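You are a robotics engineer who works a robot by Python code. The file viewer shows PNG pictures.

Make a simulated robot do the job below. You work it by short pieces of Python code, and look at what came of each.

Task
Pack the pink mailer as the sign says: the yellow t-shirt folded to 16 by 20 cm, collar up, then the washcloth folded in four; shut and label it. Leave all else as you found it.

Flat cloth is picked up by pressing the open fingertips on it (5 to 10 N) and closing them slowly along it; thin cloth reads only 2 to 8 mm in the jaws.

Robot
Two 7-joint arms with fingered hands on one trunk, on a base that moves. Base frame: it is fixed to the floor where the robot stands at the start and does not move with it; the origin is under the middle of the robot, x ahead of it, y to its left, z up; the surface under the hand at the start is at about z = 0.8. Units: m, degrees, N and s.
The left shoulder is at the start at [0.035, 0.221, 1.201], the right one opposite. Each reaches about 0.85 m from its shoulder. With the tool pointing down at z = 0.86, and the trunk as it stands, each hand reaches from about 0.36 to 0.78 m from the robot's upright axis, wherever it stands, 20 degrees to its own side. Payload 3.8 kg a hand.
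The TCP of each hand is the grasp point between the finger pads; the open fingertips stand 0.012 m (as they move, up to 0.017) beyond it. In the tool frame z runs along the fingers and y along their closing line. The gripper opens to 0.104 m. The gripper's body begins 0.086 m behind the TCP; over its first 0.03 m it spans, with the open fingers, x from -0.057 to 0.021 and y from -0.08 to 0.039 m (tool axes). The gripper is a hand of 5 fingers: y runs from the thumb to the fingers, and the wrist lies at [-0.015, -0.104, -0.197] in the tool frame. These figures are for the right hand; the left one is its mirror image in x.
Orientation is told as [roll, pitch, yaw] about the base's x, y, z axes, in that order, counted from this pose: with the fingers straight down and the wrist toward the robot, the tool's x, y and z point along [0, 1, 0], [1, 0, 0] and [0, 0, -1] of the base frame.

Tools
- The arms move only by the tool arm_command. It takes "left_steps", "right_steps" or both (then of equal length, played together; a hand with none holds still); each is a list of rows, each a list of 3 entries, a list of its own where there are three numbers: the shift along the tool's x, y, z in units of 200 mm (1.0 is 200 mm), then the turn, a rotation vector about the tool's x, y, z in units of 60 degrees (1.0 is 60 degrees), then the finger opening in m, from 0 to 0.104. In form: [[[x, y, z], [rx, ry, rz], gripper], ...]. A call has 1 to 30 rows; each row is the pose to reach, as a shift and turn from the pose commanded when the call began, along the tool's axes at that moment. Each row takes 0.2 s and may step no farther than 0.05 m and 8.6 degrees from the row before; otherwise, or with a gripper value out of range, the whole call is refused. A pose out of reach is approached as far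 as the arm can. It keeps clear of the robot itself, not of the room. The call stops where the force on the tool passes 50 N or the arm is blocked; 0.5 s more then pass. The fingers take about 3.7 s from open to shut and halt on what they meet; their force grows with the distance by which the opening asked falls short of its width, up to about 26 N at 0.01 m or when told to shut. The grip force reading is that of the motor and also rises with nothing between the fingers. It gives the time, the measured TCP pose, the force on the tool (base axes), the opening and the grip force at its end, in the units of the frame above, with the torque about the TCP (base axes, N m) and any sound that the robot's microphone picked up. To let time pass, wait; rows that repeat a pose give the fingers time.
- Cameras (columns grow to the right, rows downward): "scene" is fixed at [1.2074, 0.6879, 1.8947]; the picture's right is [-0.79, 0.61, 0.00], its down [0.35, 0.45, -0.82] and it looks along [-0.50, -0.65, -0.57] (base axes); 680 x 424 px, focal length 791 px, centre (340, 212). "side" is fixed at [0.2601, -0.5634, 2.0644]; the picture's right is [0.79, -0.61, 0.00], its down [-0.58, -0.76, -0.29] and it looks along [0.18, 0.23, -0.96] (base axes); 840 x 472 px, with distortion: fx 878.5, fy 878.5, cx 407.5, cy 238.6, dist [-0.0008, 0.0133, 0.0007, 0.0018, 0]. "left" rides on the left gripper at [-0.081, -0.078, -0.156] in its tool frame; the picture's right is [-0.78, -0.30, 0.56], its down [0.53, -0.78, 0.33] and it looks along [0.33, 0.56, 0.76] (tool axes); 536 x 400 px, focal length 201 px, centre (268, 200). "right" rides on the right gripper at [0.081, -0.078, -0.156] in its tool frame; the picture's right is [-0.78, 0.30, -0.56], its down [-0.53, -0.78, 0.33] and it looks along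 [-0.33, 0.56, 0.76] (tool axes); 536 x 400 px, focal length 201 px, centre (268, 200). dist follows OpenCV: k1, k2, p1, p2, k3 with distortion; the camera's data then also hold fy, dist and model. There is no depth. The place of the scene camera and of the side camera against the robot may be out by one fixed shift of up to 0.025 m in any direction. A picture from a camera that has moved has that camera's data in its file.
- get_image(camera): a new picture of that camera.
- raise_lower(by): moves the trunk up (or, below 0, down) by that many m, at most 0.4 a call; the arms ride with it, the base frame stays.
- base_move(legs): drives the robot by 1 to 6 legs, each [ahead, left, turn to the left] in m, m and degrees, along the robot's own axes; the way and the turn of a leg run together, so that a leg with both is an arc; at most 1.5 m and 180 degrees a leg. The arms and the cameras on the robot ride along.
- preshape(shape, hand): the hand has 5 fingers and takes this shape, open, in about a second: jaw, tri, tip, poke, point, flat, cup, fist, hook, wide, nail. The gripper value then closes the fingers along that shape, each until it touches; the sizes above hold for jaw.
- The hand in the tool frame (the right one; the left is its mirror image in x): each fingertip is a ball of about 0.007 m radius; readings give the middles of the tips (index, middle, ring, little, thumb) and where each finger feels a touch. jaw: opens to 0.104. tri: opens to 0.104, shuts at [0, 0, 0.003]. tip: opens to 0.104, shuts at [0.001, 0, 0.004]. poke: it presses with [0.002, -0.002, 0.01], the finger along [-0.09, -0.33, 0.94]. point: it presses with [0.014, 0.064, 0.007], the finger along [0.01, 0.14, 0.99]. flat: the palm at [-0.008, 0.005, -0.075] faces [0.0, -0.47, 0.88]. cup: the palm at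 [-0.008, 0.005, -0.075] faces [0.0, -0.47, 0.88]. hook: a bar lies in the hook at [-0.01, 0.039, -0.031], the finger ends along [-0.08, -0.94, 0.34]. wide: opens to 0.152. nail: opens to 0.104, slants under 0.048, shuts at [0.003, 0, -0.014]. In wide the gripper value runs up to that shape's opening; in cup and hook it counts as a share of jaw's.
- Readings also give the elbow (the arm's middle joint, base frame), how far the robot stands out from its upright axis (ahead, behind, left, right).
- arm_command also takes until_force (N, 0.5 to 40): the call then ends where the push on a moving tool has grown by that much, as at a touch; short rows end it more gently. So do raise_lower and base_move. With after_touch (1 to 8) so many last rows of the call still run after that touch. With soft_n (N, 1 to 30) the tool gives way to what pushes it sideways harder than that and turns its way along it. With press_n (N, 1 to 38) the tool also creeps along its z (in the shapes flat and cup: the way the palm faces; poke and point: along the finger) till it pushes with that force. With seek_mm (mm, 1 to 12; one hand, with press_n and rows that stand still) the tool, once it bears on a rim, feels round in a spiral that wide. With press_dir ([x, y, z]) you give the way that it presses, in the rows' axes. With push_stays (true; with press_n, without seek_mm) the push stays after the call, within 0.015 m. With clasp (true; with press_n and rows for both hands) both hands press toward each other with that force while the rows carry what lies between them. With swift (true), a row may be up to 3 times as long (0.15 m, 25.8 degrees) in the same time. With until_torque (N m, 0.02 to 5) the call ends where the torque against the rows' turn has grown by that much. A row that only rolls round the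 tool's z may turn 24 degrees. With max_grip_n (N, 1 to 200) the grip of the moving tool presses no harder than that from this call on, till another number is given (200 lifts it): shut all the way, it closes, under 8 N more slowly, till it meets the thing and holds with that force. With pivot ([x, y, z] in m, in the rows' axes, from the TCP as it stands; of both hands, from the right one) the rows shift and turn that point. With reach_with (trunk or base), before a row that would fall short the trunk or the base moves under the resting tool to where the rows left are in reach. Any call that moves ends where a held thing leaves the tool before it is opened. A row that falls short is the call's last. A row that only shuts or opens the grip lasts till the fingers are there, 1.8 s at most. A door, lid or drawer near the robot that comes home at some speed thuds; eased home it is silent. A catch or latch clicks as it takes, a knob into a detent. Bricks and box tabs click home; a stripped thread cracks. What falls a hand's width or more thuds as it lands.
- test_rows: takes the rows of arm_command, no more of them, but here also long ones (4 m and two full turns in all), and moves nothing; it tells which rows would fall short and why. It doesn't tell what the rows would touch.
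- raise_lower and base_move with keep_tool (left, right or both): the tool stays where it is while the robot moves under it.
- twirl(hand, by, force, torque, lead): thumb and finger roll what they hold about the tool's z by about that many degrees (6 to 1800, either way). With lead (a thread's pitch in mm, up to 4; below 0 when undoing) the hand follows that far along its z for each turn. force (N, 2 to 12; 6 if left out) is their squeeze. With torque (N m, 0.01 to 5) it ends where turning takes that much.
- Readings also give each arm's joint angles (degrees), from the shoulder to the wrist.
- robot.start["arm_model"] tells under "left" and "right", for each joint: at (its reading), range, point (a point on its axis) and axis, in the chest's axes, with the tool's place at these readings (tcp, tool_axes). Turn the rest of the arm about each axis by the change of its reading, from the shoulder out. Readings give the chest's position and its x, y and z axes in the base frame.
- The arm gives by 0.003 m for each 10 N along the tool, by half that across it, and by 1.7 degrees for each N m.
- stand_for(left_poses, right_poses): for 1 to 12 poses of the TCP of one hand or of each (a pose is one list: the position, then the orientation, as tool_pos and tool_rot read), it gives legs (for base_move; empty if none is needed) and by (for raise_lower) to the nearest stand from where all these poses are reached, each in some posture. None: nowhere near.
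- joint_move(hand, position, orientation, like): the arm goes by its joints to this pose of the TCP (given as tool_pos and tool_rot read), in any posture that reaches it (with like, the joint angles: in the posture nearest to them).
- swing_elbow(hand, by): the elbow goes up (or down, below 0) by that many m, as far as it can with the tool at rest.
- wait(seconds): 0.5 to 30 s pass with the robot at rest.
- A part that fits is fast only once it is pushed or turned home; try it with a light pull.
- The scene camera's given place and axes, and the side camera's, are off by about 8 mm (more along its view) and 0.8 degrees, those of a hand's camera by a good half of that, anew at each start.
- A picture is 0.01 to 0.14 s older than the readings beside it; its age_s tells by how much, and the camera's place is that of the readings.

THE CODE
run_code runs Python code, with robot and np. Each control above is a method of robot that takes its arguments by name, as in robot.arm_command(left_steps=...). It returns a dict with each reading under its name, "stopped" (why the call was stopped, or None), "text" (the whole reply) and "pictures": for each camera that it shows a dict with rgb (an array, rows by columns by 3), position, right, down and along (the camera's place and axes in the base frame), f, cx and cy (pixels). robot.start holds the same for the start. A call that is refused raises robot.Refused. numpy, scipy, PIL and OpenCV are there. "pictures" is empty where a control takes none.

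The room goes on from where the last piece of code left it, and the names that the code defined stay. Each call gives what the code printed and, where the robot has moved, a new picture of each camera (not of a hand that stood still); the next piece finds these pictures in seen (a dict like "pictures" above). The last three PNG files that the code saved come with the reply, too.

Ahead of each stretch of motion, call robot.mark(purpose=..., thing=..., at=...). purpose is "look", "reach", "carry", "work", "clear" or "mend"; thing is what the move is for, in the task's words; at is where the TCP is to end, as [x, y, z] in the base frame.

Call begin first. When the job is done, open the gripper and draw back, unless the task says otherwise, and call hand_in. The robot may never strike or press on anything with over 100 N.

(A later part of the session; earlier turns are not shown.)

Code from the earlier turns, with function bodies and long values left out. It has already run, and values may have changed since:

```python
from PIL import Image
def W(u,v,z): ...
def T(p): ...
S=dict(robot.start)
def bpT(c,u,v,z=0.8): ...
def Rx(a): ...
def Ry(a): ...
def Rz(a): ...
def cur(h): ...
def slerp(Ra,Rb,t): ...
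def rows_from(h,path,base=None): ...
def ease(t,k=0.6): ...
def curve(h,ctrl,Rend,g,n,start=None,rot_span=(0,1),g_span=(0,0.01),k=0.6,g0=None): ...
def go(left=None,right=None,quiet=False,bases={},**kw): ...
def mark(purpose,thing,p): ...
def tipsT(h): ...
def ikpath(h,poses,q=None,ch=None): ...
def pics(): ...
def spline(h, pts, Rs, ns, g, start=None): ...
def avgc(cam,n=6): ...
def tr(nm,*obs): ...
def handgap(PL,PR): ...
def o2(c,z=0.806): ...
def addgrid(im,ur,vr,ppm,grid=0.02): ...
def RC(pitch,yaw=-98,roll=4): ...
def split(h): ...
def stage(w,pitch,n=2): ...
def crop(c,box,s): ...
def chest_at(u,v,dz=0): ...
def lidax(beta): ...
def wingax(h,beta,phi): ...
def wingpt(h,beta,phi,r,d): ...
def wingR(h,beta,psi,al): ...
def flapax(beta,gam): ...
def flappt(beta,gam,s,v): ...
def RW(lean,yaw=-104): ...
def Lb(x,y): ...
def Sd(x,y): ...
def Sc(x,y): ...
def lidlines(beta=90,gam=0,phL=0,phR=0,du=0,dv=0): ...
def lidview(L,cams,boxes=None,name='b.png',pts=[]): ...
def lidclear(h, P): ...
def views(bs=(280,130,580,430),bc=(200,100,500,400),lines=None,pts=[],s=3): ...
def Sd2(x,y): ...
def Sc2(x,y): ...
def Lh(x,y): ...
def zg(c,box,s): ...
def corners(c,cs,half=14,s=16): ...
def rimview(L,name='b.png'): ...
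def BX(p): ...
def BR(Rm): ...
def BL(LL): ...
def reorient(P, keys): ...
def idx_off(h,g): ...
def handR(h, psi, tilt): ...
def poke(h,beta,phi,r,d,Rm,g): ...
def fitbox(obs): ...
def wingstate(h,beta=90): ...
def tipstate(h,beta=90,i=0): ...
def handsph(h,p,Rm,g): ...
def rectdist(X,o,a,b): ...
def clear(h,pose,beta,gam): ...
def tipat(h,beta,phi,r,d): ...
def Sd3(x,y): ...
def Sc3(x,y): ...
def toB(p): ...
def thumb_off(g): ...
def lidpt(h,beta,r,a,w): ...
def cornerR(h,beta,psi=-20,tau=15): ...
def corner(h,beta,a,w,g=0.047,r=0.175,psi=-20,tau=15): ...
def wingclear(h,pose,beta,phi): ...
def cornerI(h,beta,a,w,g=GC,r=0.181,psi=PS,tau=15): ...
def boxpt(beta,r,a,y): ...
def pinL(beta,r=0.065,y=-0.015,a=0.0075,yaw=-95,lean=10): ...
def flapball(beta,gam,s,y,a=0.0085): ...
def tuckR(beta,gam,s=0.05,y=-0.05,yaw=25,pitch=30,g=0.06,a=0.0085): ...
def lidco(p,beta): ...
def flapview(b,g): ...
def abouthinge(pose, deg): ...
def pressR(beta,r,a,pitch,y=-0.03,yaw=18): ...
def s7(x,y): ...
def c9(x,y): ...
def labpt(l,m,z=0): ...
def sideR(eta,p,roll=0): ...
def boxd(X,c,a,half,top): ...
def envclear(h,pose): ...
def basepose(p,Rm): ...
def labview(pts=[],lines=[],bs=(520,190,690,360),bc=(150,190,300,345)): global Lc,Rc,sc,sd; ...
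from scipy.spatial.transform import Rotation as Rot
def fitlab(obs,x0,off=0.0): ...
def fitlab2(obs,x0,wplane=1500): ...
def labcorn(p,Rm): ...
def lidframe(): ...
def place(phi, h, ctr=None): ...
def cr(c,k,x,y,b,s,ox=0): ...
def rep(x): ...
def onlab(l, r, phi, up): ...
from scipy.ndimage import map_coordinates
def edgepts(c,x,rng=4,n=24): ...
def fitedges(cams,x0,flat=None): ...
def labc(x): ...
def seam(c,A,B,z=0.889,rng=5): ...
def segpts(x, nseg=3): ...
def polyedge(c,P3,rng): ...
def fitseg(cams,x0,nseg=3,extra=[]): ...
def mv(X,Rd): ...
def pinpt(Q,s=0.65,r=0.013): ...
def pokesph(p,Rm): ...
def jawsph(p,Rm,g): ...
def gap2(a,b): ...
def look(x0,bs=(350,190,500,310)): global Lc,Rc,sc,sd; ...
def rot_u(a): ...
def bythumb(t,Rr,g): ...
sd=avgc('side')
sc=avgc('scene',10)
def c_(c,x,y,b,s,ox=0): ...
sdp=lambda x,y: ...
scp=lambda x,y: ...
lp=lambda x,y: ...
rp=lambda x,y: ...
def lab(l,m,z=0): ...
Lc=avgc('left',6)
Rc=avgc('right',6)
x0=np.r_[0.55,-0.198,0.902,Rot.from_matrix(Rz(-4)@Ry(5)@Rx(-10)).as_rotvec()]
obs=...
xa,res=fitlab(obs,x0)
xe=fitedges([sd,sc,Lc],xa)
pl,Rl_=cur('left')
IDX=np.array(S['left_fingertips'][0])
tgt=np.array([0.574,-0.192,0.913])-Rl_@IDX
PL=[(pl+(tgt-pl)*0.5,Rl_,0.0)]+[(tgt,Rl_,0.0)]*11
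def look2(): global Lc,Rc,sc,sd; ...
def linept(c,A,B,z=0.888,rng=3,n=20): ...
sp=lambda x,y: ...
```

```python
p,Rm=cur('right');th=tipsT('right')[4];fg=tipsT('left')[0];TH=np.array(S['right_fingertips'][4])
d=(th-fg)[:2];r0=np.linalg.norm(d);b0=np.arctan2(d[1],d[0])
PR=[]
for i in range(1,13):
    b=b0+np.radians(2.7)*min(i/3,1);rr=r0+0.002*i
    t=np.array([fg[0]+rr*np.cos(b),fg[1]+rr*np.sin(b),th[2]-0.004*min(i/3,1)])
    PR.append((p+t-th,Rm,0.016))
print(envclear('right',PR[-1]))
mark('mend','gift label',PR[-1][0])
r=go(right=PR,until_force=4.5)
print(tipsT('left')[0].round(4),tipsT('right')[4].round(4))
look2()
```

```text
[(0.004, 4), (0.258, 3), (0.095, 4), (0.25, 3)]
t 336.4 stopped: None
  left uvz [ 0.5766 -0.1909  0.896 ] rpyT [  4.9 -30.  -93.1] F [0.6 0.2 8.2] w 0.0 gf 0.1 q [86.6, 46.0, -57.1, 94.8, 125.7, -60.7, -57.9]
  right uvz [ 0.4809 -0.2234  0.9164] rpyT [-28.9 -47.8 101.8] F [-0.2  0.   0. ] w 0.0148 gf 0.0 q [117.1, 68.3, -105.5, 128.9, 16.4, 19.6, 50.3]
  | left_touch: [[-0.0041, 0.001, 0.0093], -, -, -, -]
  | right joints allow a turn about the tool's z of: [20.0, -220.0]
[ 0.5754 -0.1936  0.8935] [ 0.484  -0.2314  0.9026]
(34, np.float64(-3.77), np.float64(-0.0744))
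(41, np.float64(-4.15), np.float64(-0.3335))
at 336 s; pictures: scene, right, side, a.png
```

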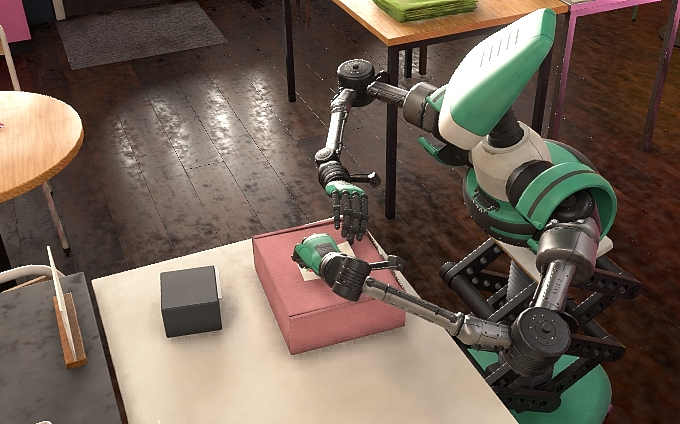

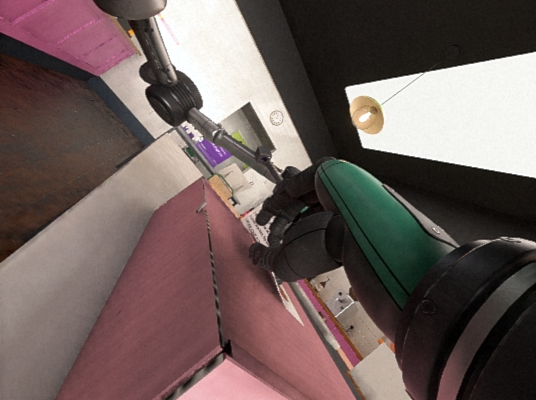

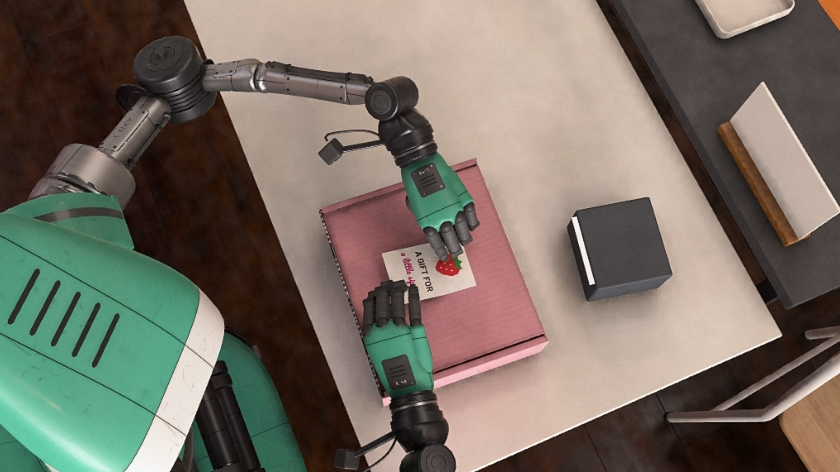

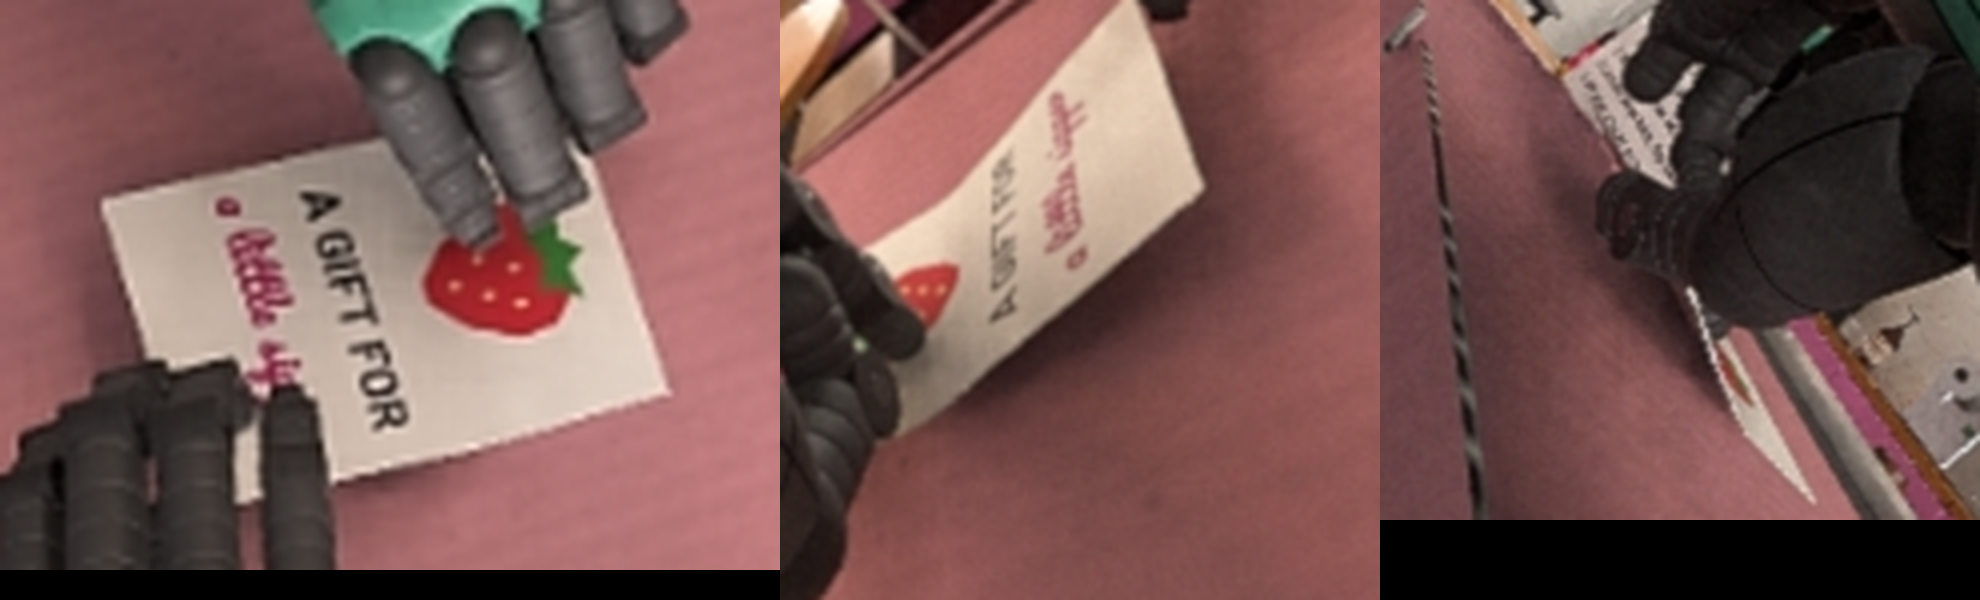

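```python
p,Rm=cur('right');TH=np.array(S['right_fingertips'][4])
R4=rot_u(-11)@Rm
ks=[((0.477,-0.252,0.905),slerp(Rm,R4,0.25),3),((0.492,-0.288,0.912),slerp(Rm,R4,0.8),3),((0.508,-0.300,0.903),R4,3)]
PR=spline('right',[np.array(t)-Rr@TH for t,Rr,n in ks],[k[1] for k in ks],[k[2] for k in ks],0.016)
for q in PR: print((q[0]+q[1]@TH).round(3),envclear('right',q)[0])
X,rad=handsph('right',PR[-1][0]-np.array([0,0,0.009]),R4,0.016);print((X[:,2]-rad-0.888).round(3))
LCc=np.array([0.5497,-0.1991,0.889]);FL_=Rz(-6.7)@Ry(-1.0)
def lb(l,m,z=0): return LCc+FL_@np.array([l,m,z])
pl,Rl_=cur('left');IDX=np.array(S['left_fingertips'][0])
print([gap2((lb(l,-0.026,0.005)-Rl_@IDX,Rl_),(PR[-1][0]-np.array([0,0,0.009]),R4,0.016))[0] for l in (-0.046,-0.02,0,0.046)])
tt=robot.test_rows(right_steps=rows_from('right',PR))['text'];print(tt[:60])
assert tt.startswith('every row')
mark('reach','mailer',PR[-1][0])
r=go(right=PR)
p,Rm=cur('right')
mark('work','mailer',p-np.array([0,0,0.009]))
r=go(right=[(p,Rm,0.016)]*7,press_n=6,press_dir=[float(a) for a in Rm.T@np.array([0,0,-1.0])],push_stays=True)
print(tipsT('left')[0].round(4),tipsT('right')[4].round(4),[l for l in r['text'].split('\n') if 'pressing' in l])
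look2()
```

```text
[ 0.48  -0.237  0.903] (0.004, 4)
[ 0.477 -0.243  0.903] (0.005, 4)
[ 0.477 -0.252  0.905] (0.006, 4)
[ 0.48  -0.264  0.908] (0.009, 4)
[ 0.486 -0.277  0.911] (0.012, 4)
[ 0.492 -0.288  0.912] (0.013, 4)
[ 0.498 -0.295  0.911] (0.012, 4)
[ 0.503 -0.298  0.907] (0.009, 4)
[ 0.508 -0.3    0.903] (0.004, 4)
[ 0.015  0.021  0.03   0.047 -0.001  0.008  0.019  0.054  0.078  0.076  0.096  0.062  0.072  0.06   0.034  0.064  0.057]
[0.029, 0.028, 0.028, 0.052]
every row is in reach
right fingertips at the last pose, as 
t 338.6 stopped: None
  left uvz [ 0.5765 -0.1912  0.896 ] rpyT [  4.9 -30.1 -93. ] F [ 0.6 -1.4  8.7] w 0.0 gf 0.1 q [85.9, 45.8, -57.2, 94.4, 125.8, -60.5, -58.5]
  right uvz [ 0.5056 -0.2899  0.9151] rpyT [-25.1 -37.1  99.1] F [-0.1  0.6 -0.2] w 0.0148 gf 0.0 q [138.1, 71.8, -122.1, 122.9, -5.4, 30.2, 74.8]
  | left_touch: [[-0.0043, 0.0006, 0.0093], -, -, -, -]
  | right joints allow a turn about the tool's z of: [50.0, -230.0]
t 340.5 stopped: None
  left uvz [ 0.5763 -0.1919  0.8959] rpyT [  4.9 -30.  -93.1] F [ 1.2 -2.4  8.8] w 0.0 gf 0.0 q [85.9, 45.8, -57.3, 94.4, 125.7, -60.5, -58.5]
  right uvz [ 0.505  -0.2902  0.9048] rpyT [-25.2 -37.1  99.1] F [0.5 0.  3.9] w 0.0163 gf 0.1 q [136.2, 71.9, -121.8, 123.0, -5.0, 29.8, 72.7]
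  | left_touch: [[-0.003, -0.002, 0.0077], -, -, -, -]
  | right_touch: [-, -, -, -, [0.0022, -0.0166, 0.012]]
  | right joints allow a turn about the tool's z of: [50.0, -230.0]
[ 0.5735 -0.1931  0.8937] [ 0.5082 -0.3004  0.8956] ['left_still pressing with: 9', 'right_still pressing with: 6']
(19, np.float64(-3.76), np.float64(-0.0743))
(30, np.float64(-4.16), np.float64(-0.3335))
at 340 s; pictures: scene, right, side, a.png
```

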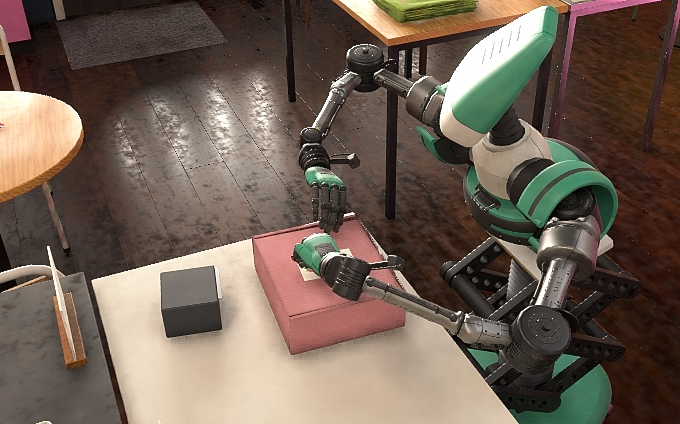

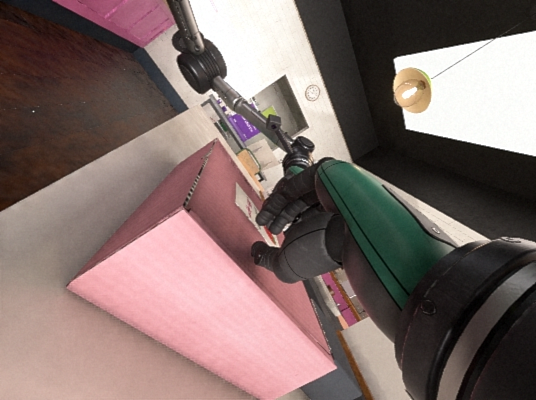

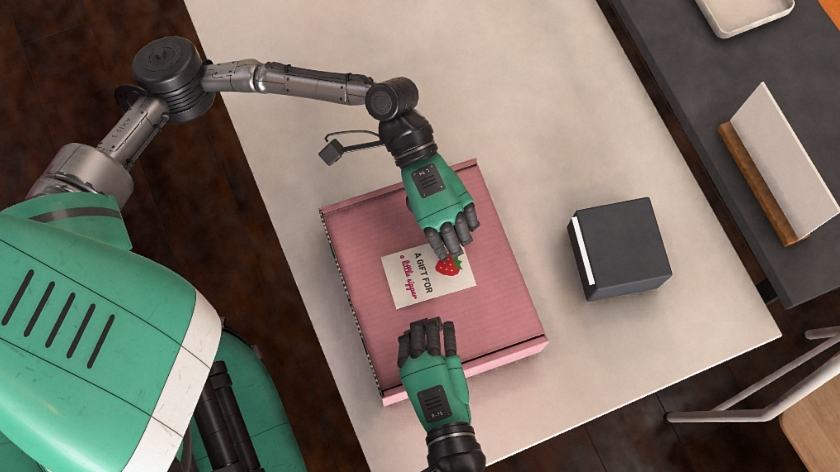

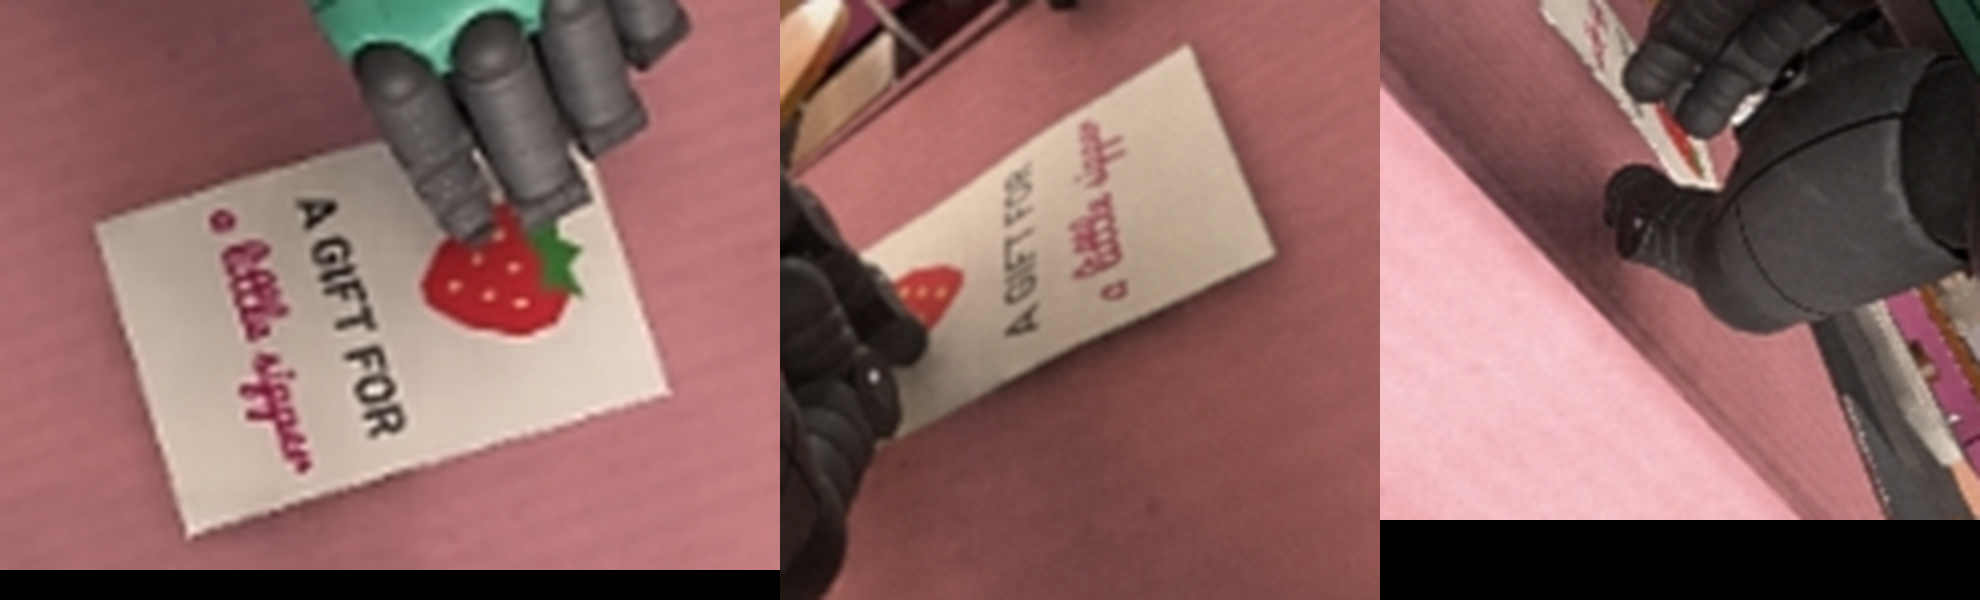

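```python
print('near edge',linept(sd,sp(95,227),sp(188,538)),'right',linept(sd,sp(188,538),sp(667,394)),'far',linept(sd,sp(597,160),sp(667,394)))
pl,Rl_=cur('left');IDX=np.array(S['left_fingertips'][0]);fg=tipsT('left')[0]
s0=(fg-LCc)@FL_;print(s0.round(4))
def stroke(lm,step=0.0105):
    # rounded polyline in label coordinates -> points at even spacing
    P=np.array(lm,float);D=np.r_[0,np.cumsum(np.linalg.norm(np.diff(P,axis=0),axis=1))];ss=np.linspace(0,D[-1],400)
    X=np.c_[np.interp(ss,D,P[:,0]),np.interp(ss,D,P[:,1])]
    n=int(np.ceil(D[-1]/step))+1;tt=np.array([ease(i/n,0.25) for i in range(1,n+1)])*D[-1]
    return np.c_[np.interp(tt,D,P[:,0]),np.interp(tt,D,P[:,1])]
LM=stroke([s0[:2],(0.005,0.001),(-0.040,0.001),(-0.048,0.008),(-0.048,0.021),(-0.041,0.027),(0.041,0.027),(0.047,0.021)])
PL=[(pl+FL_@np.array([l-s0[0],m-s0[1],0]),Rl_,0.0) for l,m in LM];print(len(PL))
tt=robot.test_rows(left_steps=rows_from('left',PL))['text'];print(tt[:60]);assert tt.startswith('every row')
mark('work','gift label',PL[-1][0])
r=go(left=PL,press_n=8,press_dir=[float(a) for a in Rl_.T@np.array([0,0,-1.0])],push_stays=True)
print(((tipsT('left')[0]-LCc)@FL_).round(4),tipsT('right')[4].round(4),[l for l in r['text'].split('\n') if 'pressing' in l],T(S['left_elbow']))
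look2()
```

```text
near edge (20, np.float64(-6.6), array([ 0.4932, -0.1935,  0.888 ])) right (20, np.float64(-6.6), array([ 0.5453, -0.2367,  0.888 ])) far (18, np.float64(-6.5), array([ 0.6058, -0.2175,  0.888 ]))
[0.023  0.0088 0.0043]
19
every row is in reach
left fingertips at the last pose, as n
t 344.8 stopped: None
  left uvz [ 0.6003 -0.18    0.8961] rpyT [  4.8 -30.  -93.2] F [-3.   2.3  8.9] w 0.0 gf 0.2 q [85.1, 42.0, -53.8, 87.1, 124.2, -65.7, -60.6]
  right uvz [ 0.5048 -0.289   0.9075] rpyT [-25.5 -37.   99.4] F [1.6 1.4 6. ] w 0.0175 gf 0.1 q [136.4, 71.9, -121.7, 123.0, -5.1, 29.8, 73.0]
  | left_touch: [[-0.0028, 0.0002, 0.0078], -, -, -, -]
  | right_touch: [-, -, -, -, [0.0037, -0.0194, 0.0124]]
  | left joints allow a turn about the tool's z of: [120.0, -210.0]
[0.0466 0.021  0.0047] [ 0.5088 -0.3004  0.8949] ['left_still pressing with: 8', 'right_still pressing with: 6'] [0.3393 0.1731 0.9227]
(21, np.float64(-3.77), np.float64(-0.0743))
(31, np.float64(-4.16), np.float64(-0.3335))
at 345 s; pictures: scene, left, side, a.png
```

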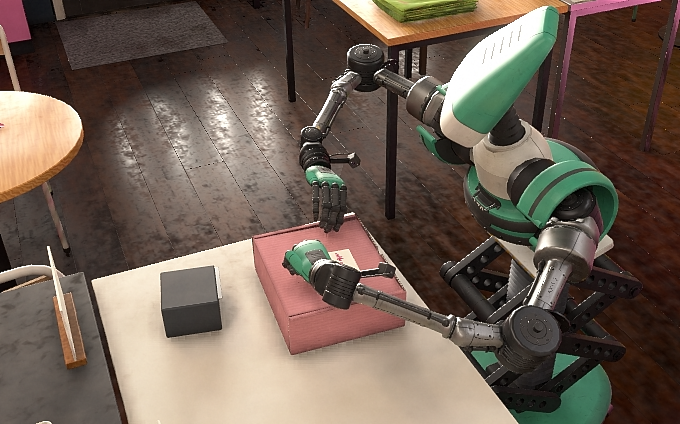

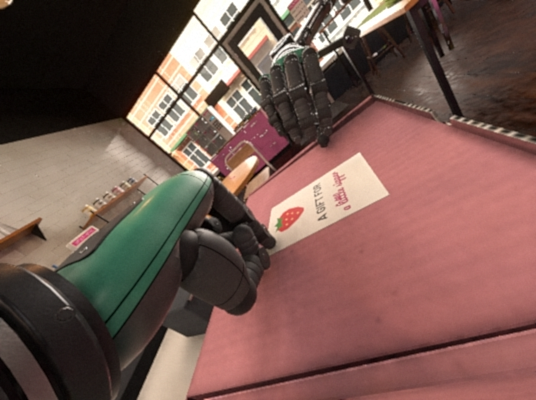

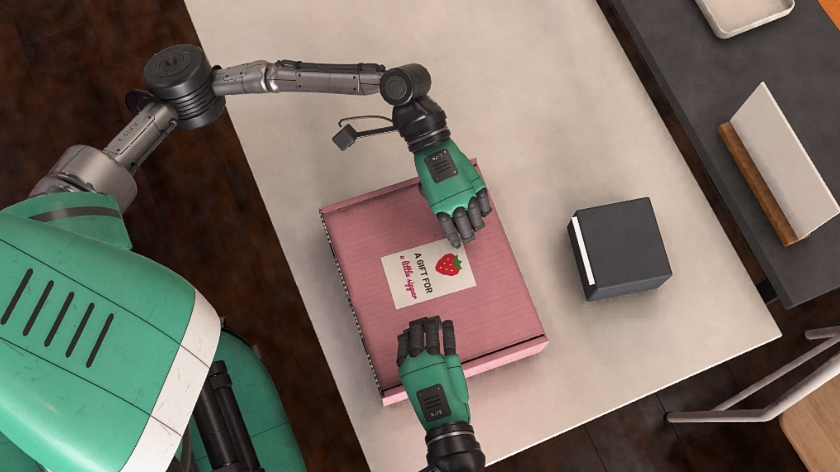

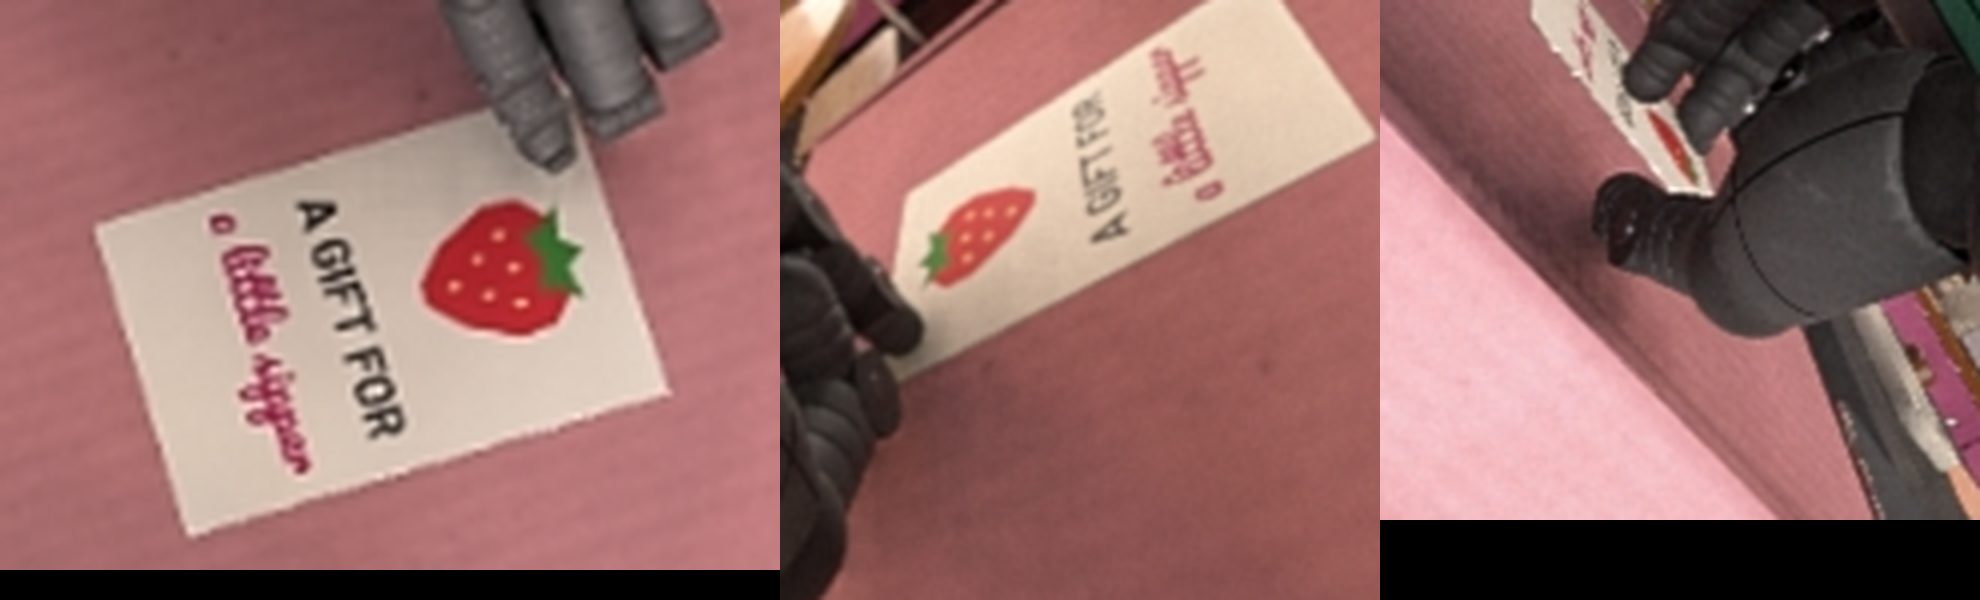

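```python
pl,Rl_=cur('left');fg=tipsT('left')[0];s0=(fg-LCc)@FL_
LM=stroke([s0[:2],(0.047,-0.020),(0.041,-0.027),(-0.047,-0.027)])
PL=[(pl+FL_@np.array([l-s0[0],m-s0[1],0]),Rl_,0.0) for l,m in LM];PL.append(PL[-1]);print(len(PL))
pr,Rr=cur('right');print(min(gap2(a,(pr,Rr,0.016))[0] for a in PL))
tt=robot.test_rows(left_steps=rows_from('left',PL))['text'];print(tt[:60]);assert tt.startswith('every row')
mark('work','gift label',PL[-1][0])
r=go(left=PL,press_n=8,press_dir=[float(a) for a in Rl_.T@np.array([0,0,-1.0])])
print(((tipsT('left')[0]-LCc)@FL_).round(4),tipsT('right')[4].round(4),[l for l in r['text'].split('\n') if 'pressing' in l],T(S['left_elbow']),T(S['right_elbow']))
look2()
```

```text
16
0.026
every row is in reach
left fingertips at the last pose, as n
t 348.2 stopped: None
  left uvz [ 0.5047 -0.2184  0.8929] rpyT [  5.2 -30.  -92.9] F [ 2.7 -0.7  7.5] w 0.0 gf 0.1 q [78.5, 50.6, -52.7, 112.9, 117.7, -53.6, -47.0]
  right uvz [ 0.5048 -0.2896  0.9068] rpyT [-25.3 -37.   99.2] F [-0.8  0.7  5.2] w 0.0167 gf 0.1 q [136.4, 72.0, -121.7, 123.1, -5.3, 29.9, 73.2]
  | left_touch: [[-0.0029, 0.0001, 0.0071], -, -, -, -]
  | right_touch: [-, -, -, -, [0.0039, -0.0188, 0.0111]]
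  | left joints allow a turn about the tool's z of: [150.0, -180.0]
[-0.044  -0.0284  0.0011] [ 0.5076 -0.3005  0.8952] ['right_still pressing with: 6'] [0.304  0.2064 0.914 ] [ 0.2301 -0.7172  1.0399]
(34, np.float64(-3.54), np.float64(-0.0746))
(30, np.float64(-4.17), np.float64(-0.3335))
at 348 s; pictures: scene, left, side, a.png
```

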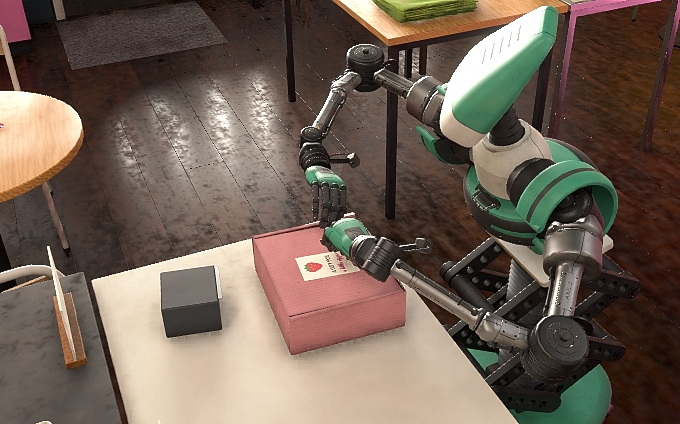

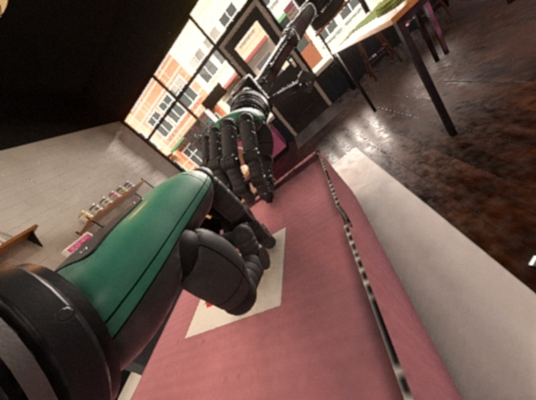

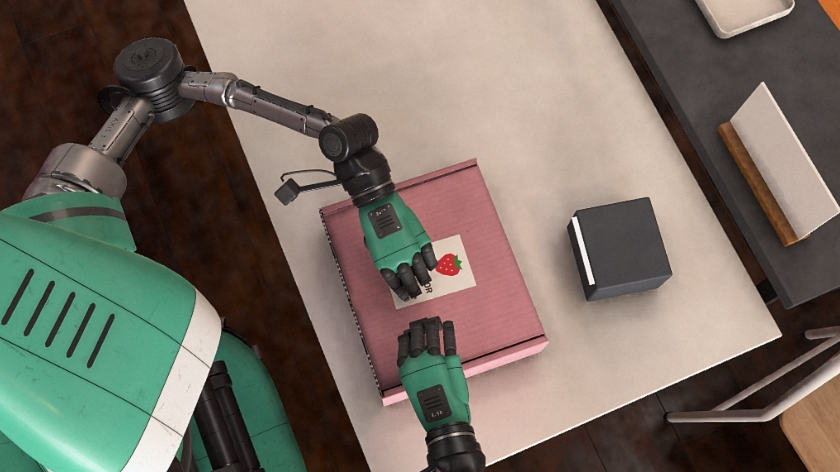

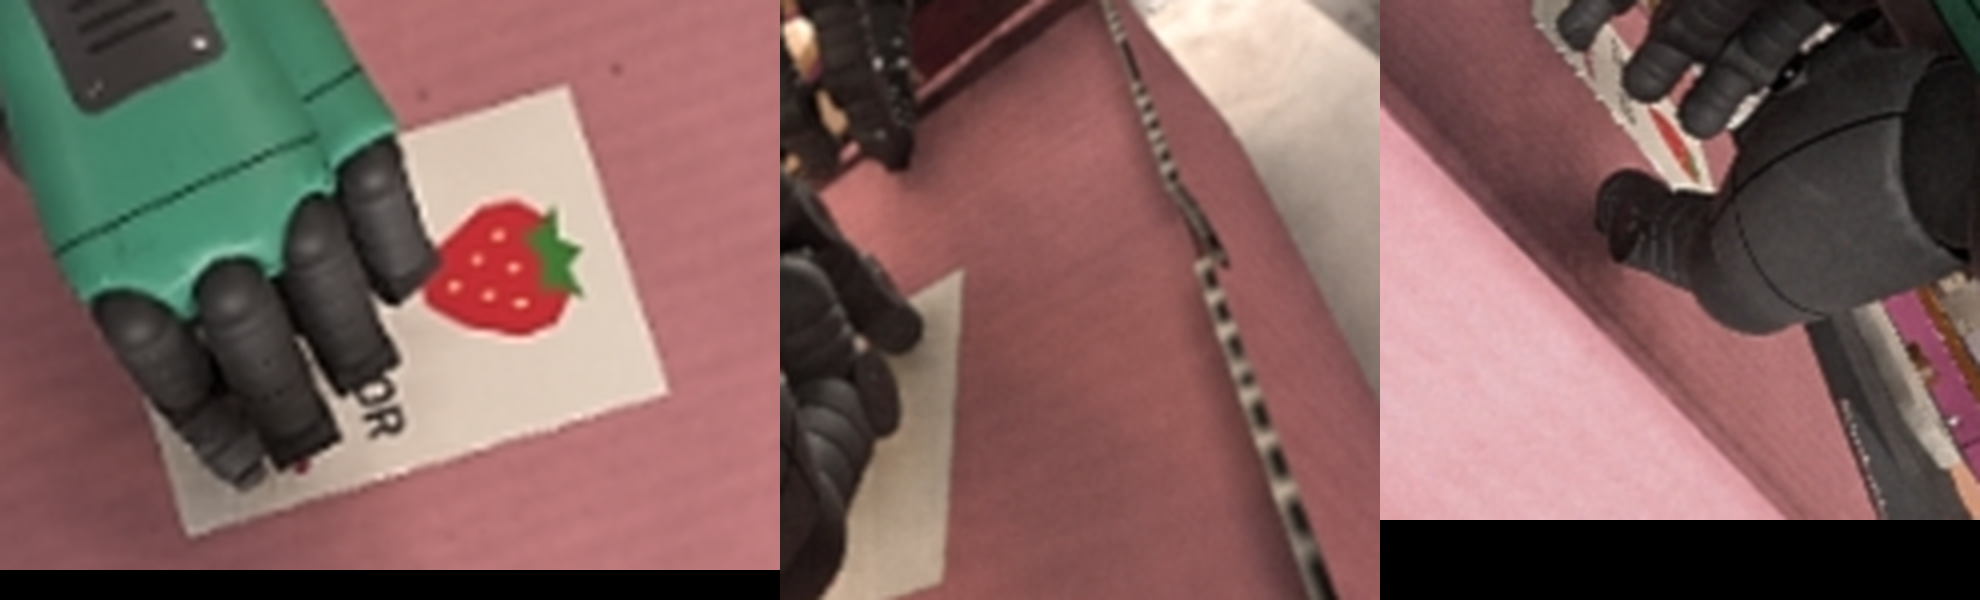

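```python
Lc=avgc('left',6);Rc=avgc('right',6)
lidview([],[(Lc,(280,135,460,400),4),(Rc,(130,125,290,300),6)],name='a.png')
lidview([],[(sd,(305,195,405,415),5),(sc,(330,200,420,340),7)],name='b.png')
```

```text
at 348 s; pictures: a.png, b.png
```

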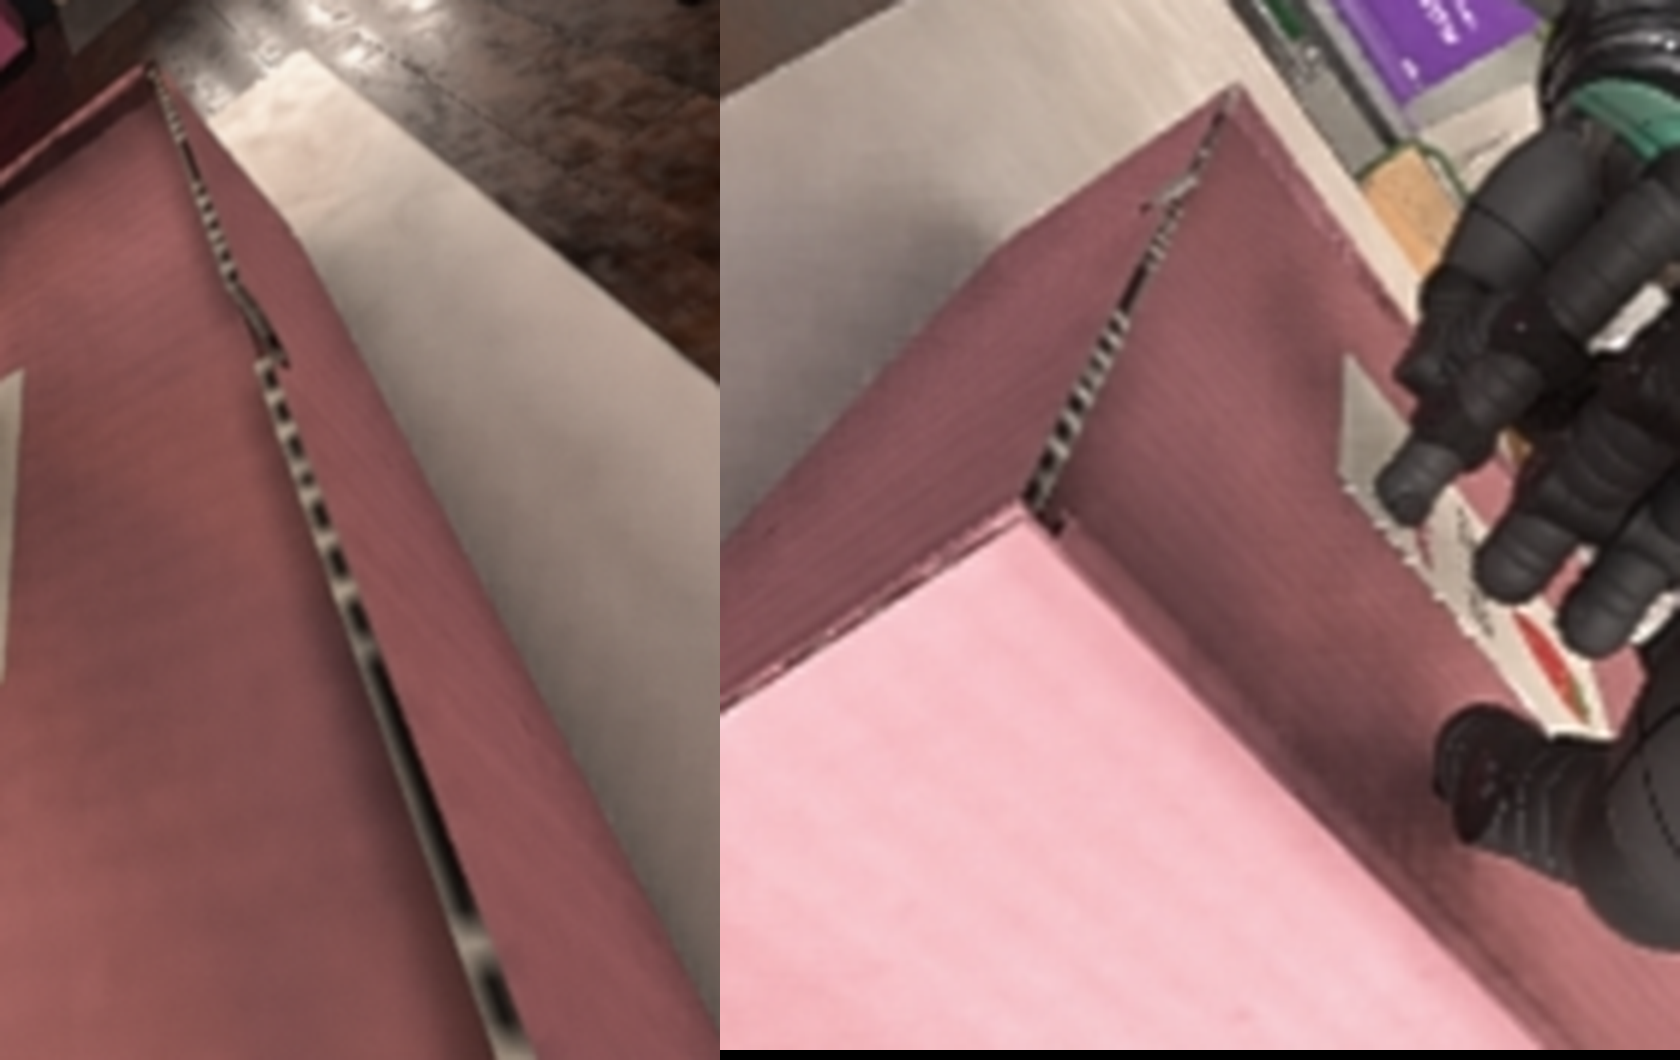

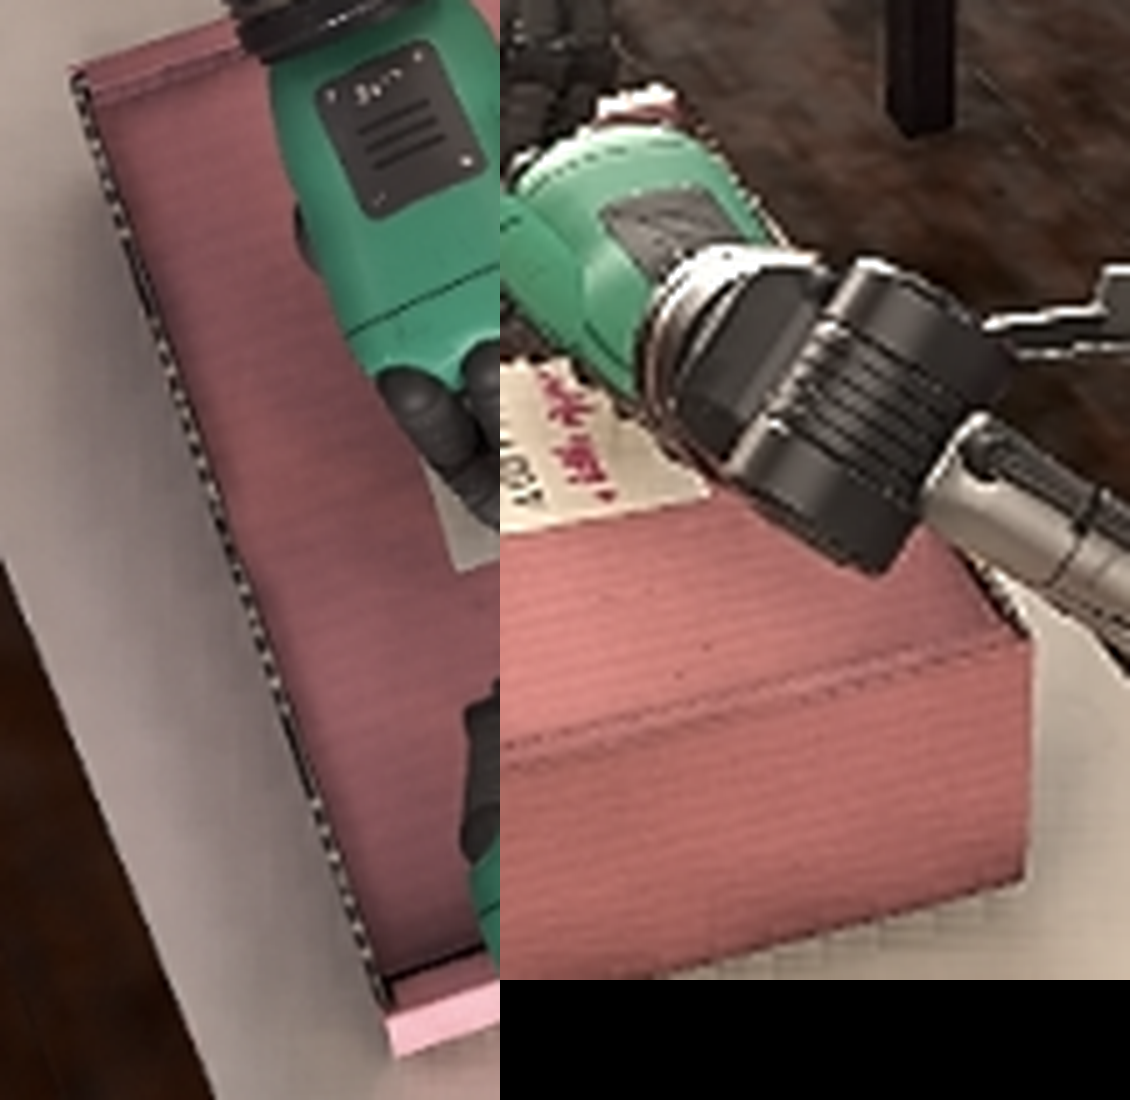

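```python
pl,Rl_=cur('left');pr,Rr=cur('right')
eL=np.array([0.53,0.02,1.05]);eR=np.array([0.55,-0.41,1.04])
RRe=rot_u(10)@Rr
PL=curve('left',[pl+np.array([0,0,0.06]),np.array([0.51,-0.14,1.02]),eL],Rl_,0.08,11,g_span=(0.3,0.7))
PR=curve('right',[pr+np.array([0,0,0.06]),np.array([0.53,-0.36,1.02]),eR],RRe,0.08,11,g_span=(0.3,0.7),rot_span=(0.15,1))
print([envclear('right',q)[0][0] for q in PR],[gap2(a,b)[0] for a,b in zip(PL,PR)])
tt=robot.test_rows(left_steps=rows_from('left',PL),right_steps=rows_from('right',PR))['text'];print(tt[:200])
ikpath('right',PR[3::3]+[PR[-1]]);ikpath('left',PL[3::3]+[PL[-1]])
print('table leg behind',bpT(sc,390,217,0.0),bpT(sc,291,100,0.0))
```

```text
[0.005, 0.017, 0.033, 0.047, 0.06, 0.076, 0.093, 0.109, 0.124, 0.134, 0.141] [0.028, 0.034, 0.047, 0.067, 0.099, 0.141, 0.191, 0.244, 0.297, 0.341, 0.371]
every row is in reach
left fingertips at the last pose, as now bent (base frame): [[0.517, -0.119, 1.044], [0.533, -0.092, 1.086], [0.549, -0.09, 1.092], [0.562, -0.089, 1.099], [0.517, -0.092, 1.08]]
right [ 0.512 -0.308  0.962] err 0.000 0.0 q [ 143.   74. -120.  120.   -6.   36.   81.] elbow [ 0.22 -0.72  1.05] wrist [ 0.48 -0.46  1.03]
right [ 0.53  -0.359  1.011] err 0.000 0.0 q [ 145.   77. -118.  112.   -3.   47.   82.] elbow [ 0.2  -0.73  1.04] wrist [ 0.5  -0.52  1.07]
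right [ 0.547 -0.403  1.037] err 0.000 0.0 q [ 145.   78. -117.  103.    1.   55.   81.] elbow [ 0.2  -0.73  1.04] wrist [ 0.52 -0.56  1.08]
right [ 0.55 -0.41  1.04] err 0.000 0.0 q [ 145.   78. -116.  102.    1.   57.   81.] elbow [ 0.2  -0.73  1.04] wrist [ 0.52 -0.57  1.09]
left [ 0.507 -0.194  0.951] err 0.000 0.0 q [ 84.  52. -49. 111. 122. -59. -44.] elbow [0.31 0.21 0.94] wrist [ 0.51 -0.06  1.05]
left [ 0.515 -0.109  1.011] err 0.000 0.0 q [ 87.  58. -41. 104. 133. -72. -48.] elbow [0.28 0.23 0.96] wrist [0.52 0.03 1.11]
left [ 0.527 -0.003  1.045] err 0.000 0.0 q [ 91.  62. -37.  89. 139. -88. -54.] elbow [0.27 0.25 0.98] wrist [0.54 0.14 1.14]
left [0.53 0.02 1.05] err 0.000 0.0 q [ 92.  62. -37.  85. 139. -92. -56.] elbow [0.27 0.25 0.98] wrist [0.54 0.16 1.15]
table leg behind [-0.2041 -1.411   0.    ] [-0.2032 -2.5754  0.    ]
at 348 s; pictures: scene, side
```

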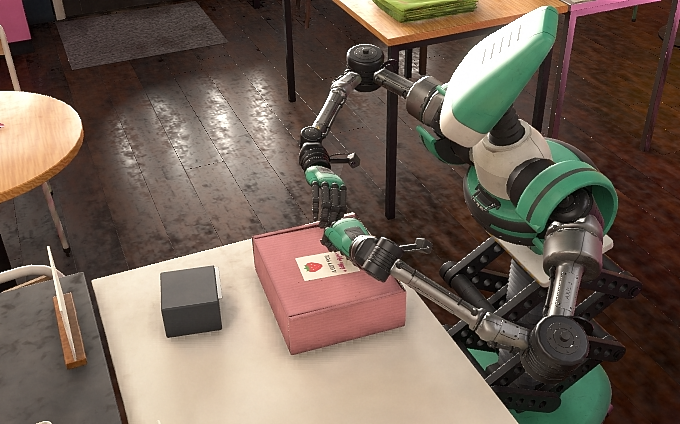

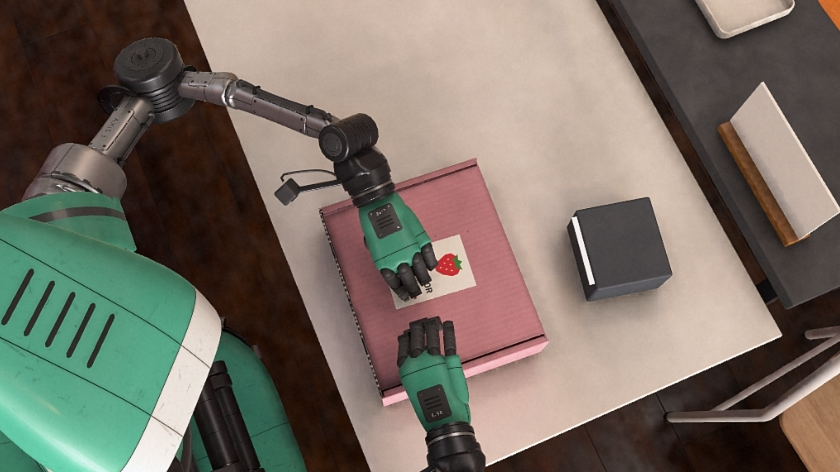

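```python
robot.mark(purpose='clear',thing='mailer',at=[float(a) for a in W(*eL)])
r=go(left=PL,right=PR)
Lc,Rc=pics();sd=avgc('side');sc=avgc('scene')
for yy in (0.127,-0.127): print(seam(sd,boxpt(0,0,0,yy),boxpt(0,0.23,0,yy)))
xe=fitedges([sd,sc,Lc],np.r_[LCc,Rot.from_matrix(FL_).as_rotvec()]);p,Rm=cur('right');rep(xe)
lidview([],[(sd,(305,145,565,415),4),(sc,(240,200,420,365),5)],name='a.png')
Image.fromarray(np.hstack([Lc['rgb'],Rc['rgb']]).astype(np.uint8)).resize((1930,720),Image.LANCZOS).save('c.png')
s0=robot.start['pictures']['side']['rgb'];s1=robot.start['pictures']['scene']['rgb']
Image.fromarray(np.vstack([np.hstack([s0,sd['rgb']]),np.pad(np.hstack([s1,sc['rgb']]),((0,0),(0,320),(0,0)))]).astype(np.uint8)).save('b.png')
```

```text
t 351.5 stopped: None
  left uvz [0.5319 0.0184 1.0466] rpyT [  4.5 -29.7 -92.9] F [ 0.5 -0.3  0.2] w 0.0 gf 0.0 q [92.5, 61.7, -36.7, 84.5, 138.5, -92.5, -54.9]
  right uvz [ 0.5514 -0.4098  1.0367] rpyT [-28.4 -46.6 101.5] F [-0.1 -0.   0.3] w 0.0802 gf 0.2 q [145.0, 77.6, -116.0, 102.0, 0.9, 56.5, 81.5]
  | left joints allow a turn about the tool's z of: [40.0, -220.0]
  | right joints allow a turn about the tool's z of: [40.0, -290.0]
(60, np.float64(-3.91), np.float64(-0.074))
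(60, np.float64(-4.13), np.float64(-0.3335))
n [[24, 24, 24, 24], [24, 24, 21, 24], [24, 24, 24, 24]] rms 0.55
axes l [ 0.993 -0.114  0.016] n [-0.016  0.004  1.   ] yaw -6.6
{'NL': [0.4973, -0.1547, 0.8877], 'FL': [0.6108, -0.1678, 0.8896], 'FR': [0.6021, -0.2435, 0.8897], 'NR': [0.4886, -0.2304, 0.8879]}
tips in label [[0.0139, -0.1763, 0.1772], [0.0311, -0.1762, 0.183], [0.0441, -0.1798, 0.1911], [0.056, -0.1923, 0.2047], [0.0383, -0.2384, 0.1101]]
in tool [0.0843 0.0346 0.2408] [[-0.949, 0.056, -0.312], [-0.202, 0.651, 0.731], [0.244, 0.757, -0.606]]
at 352 s; pictures: scene, right, left, side, a.png, c.png, b.png
```

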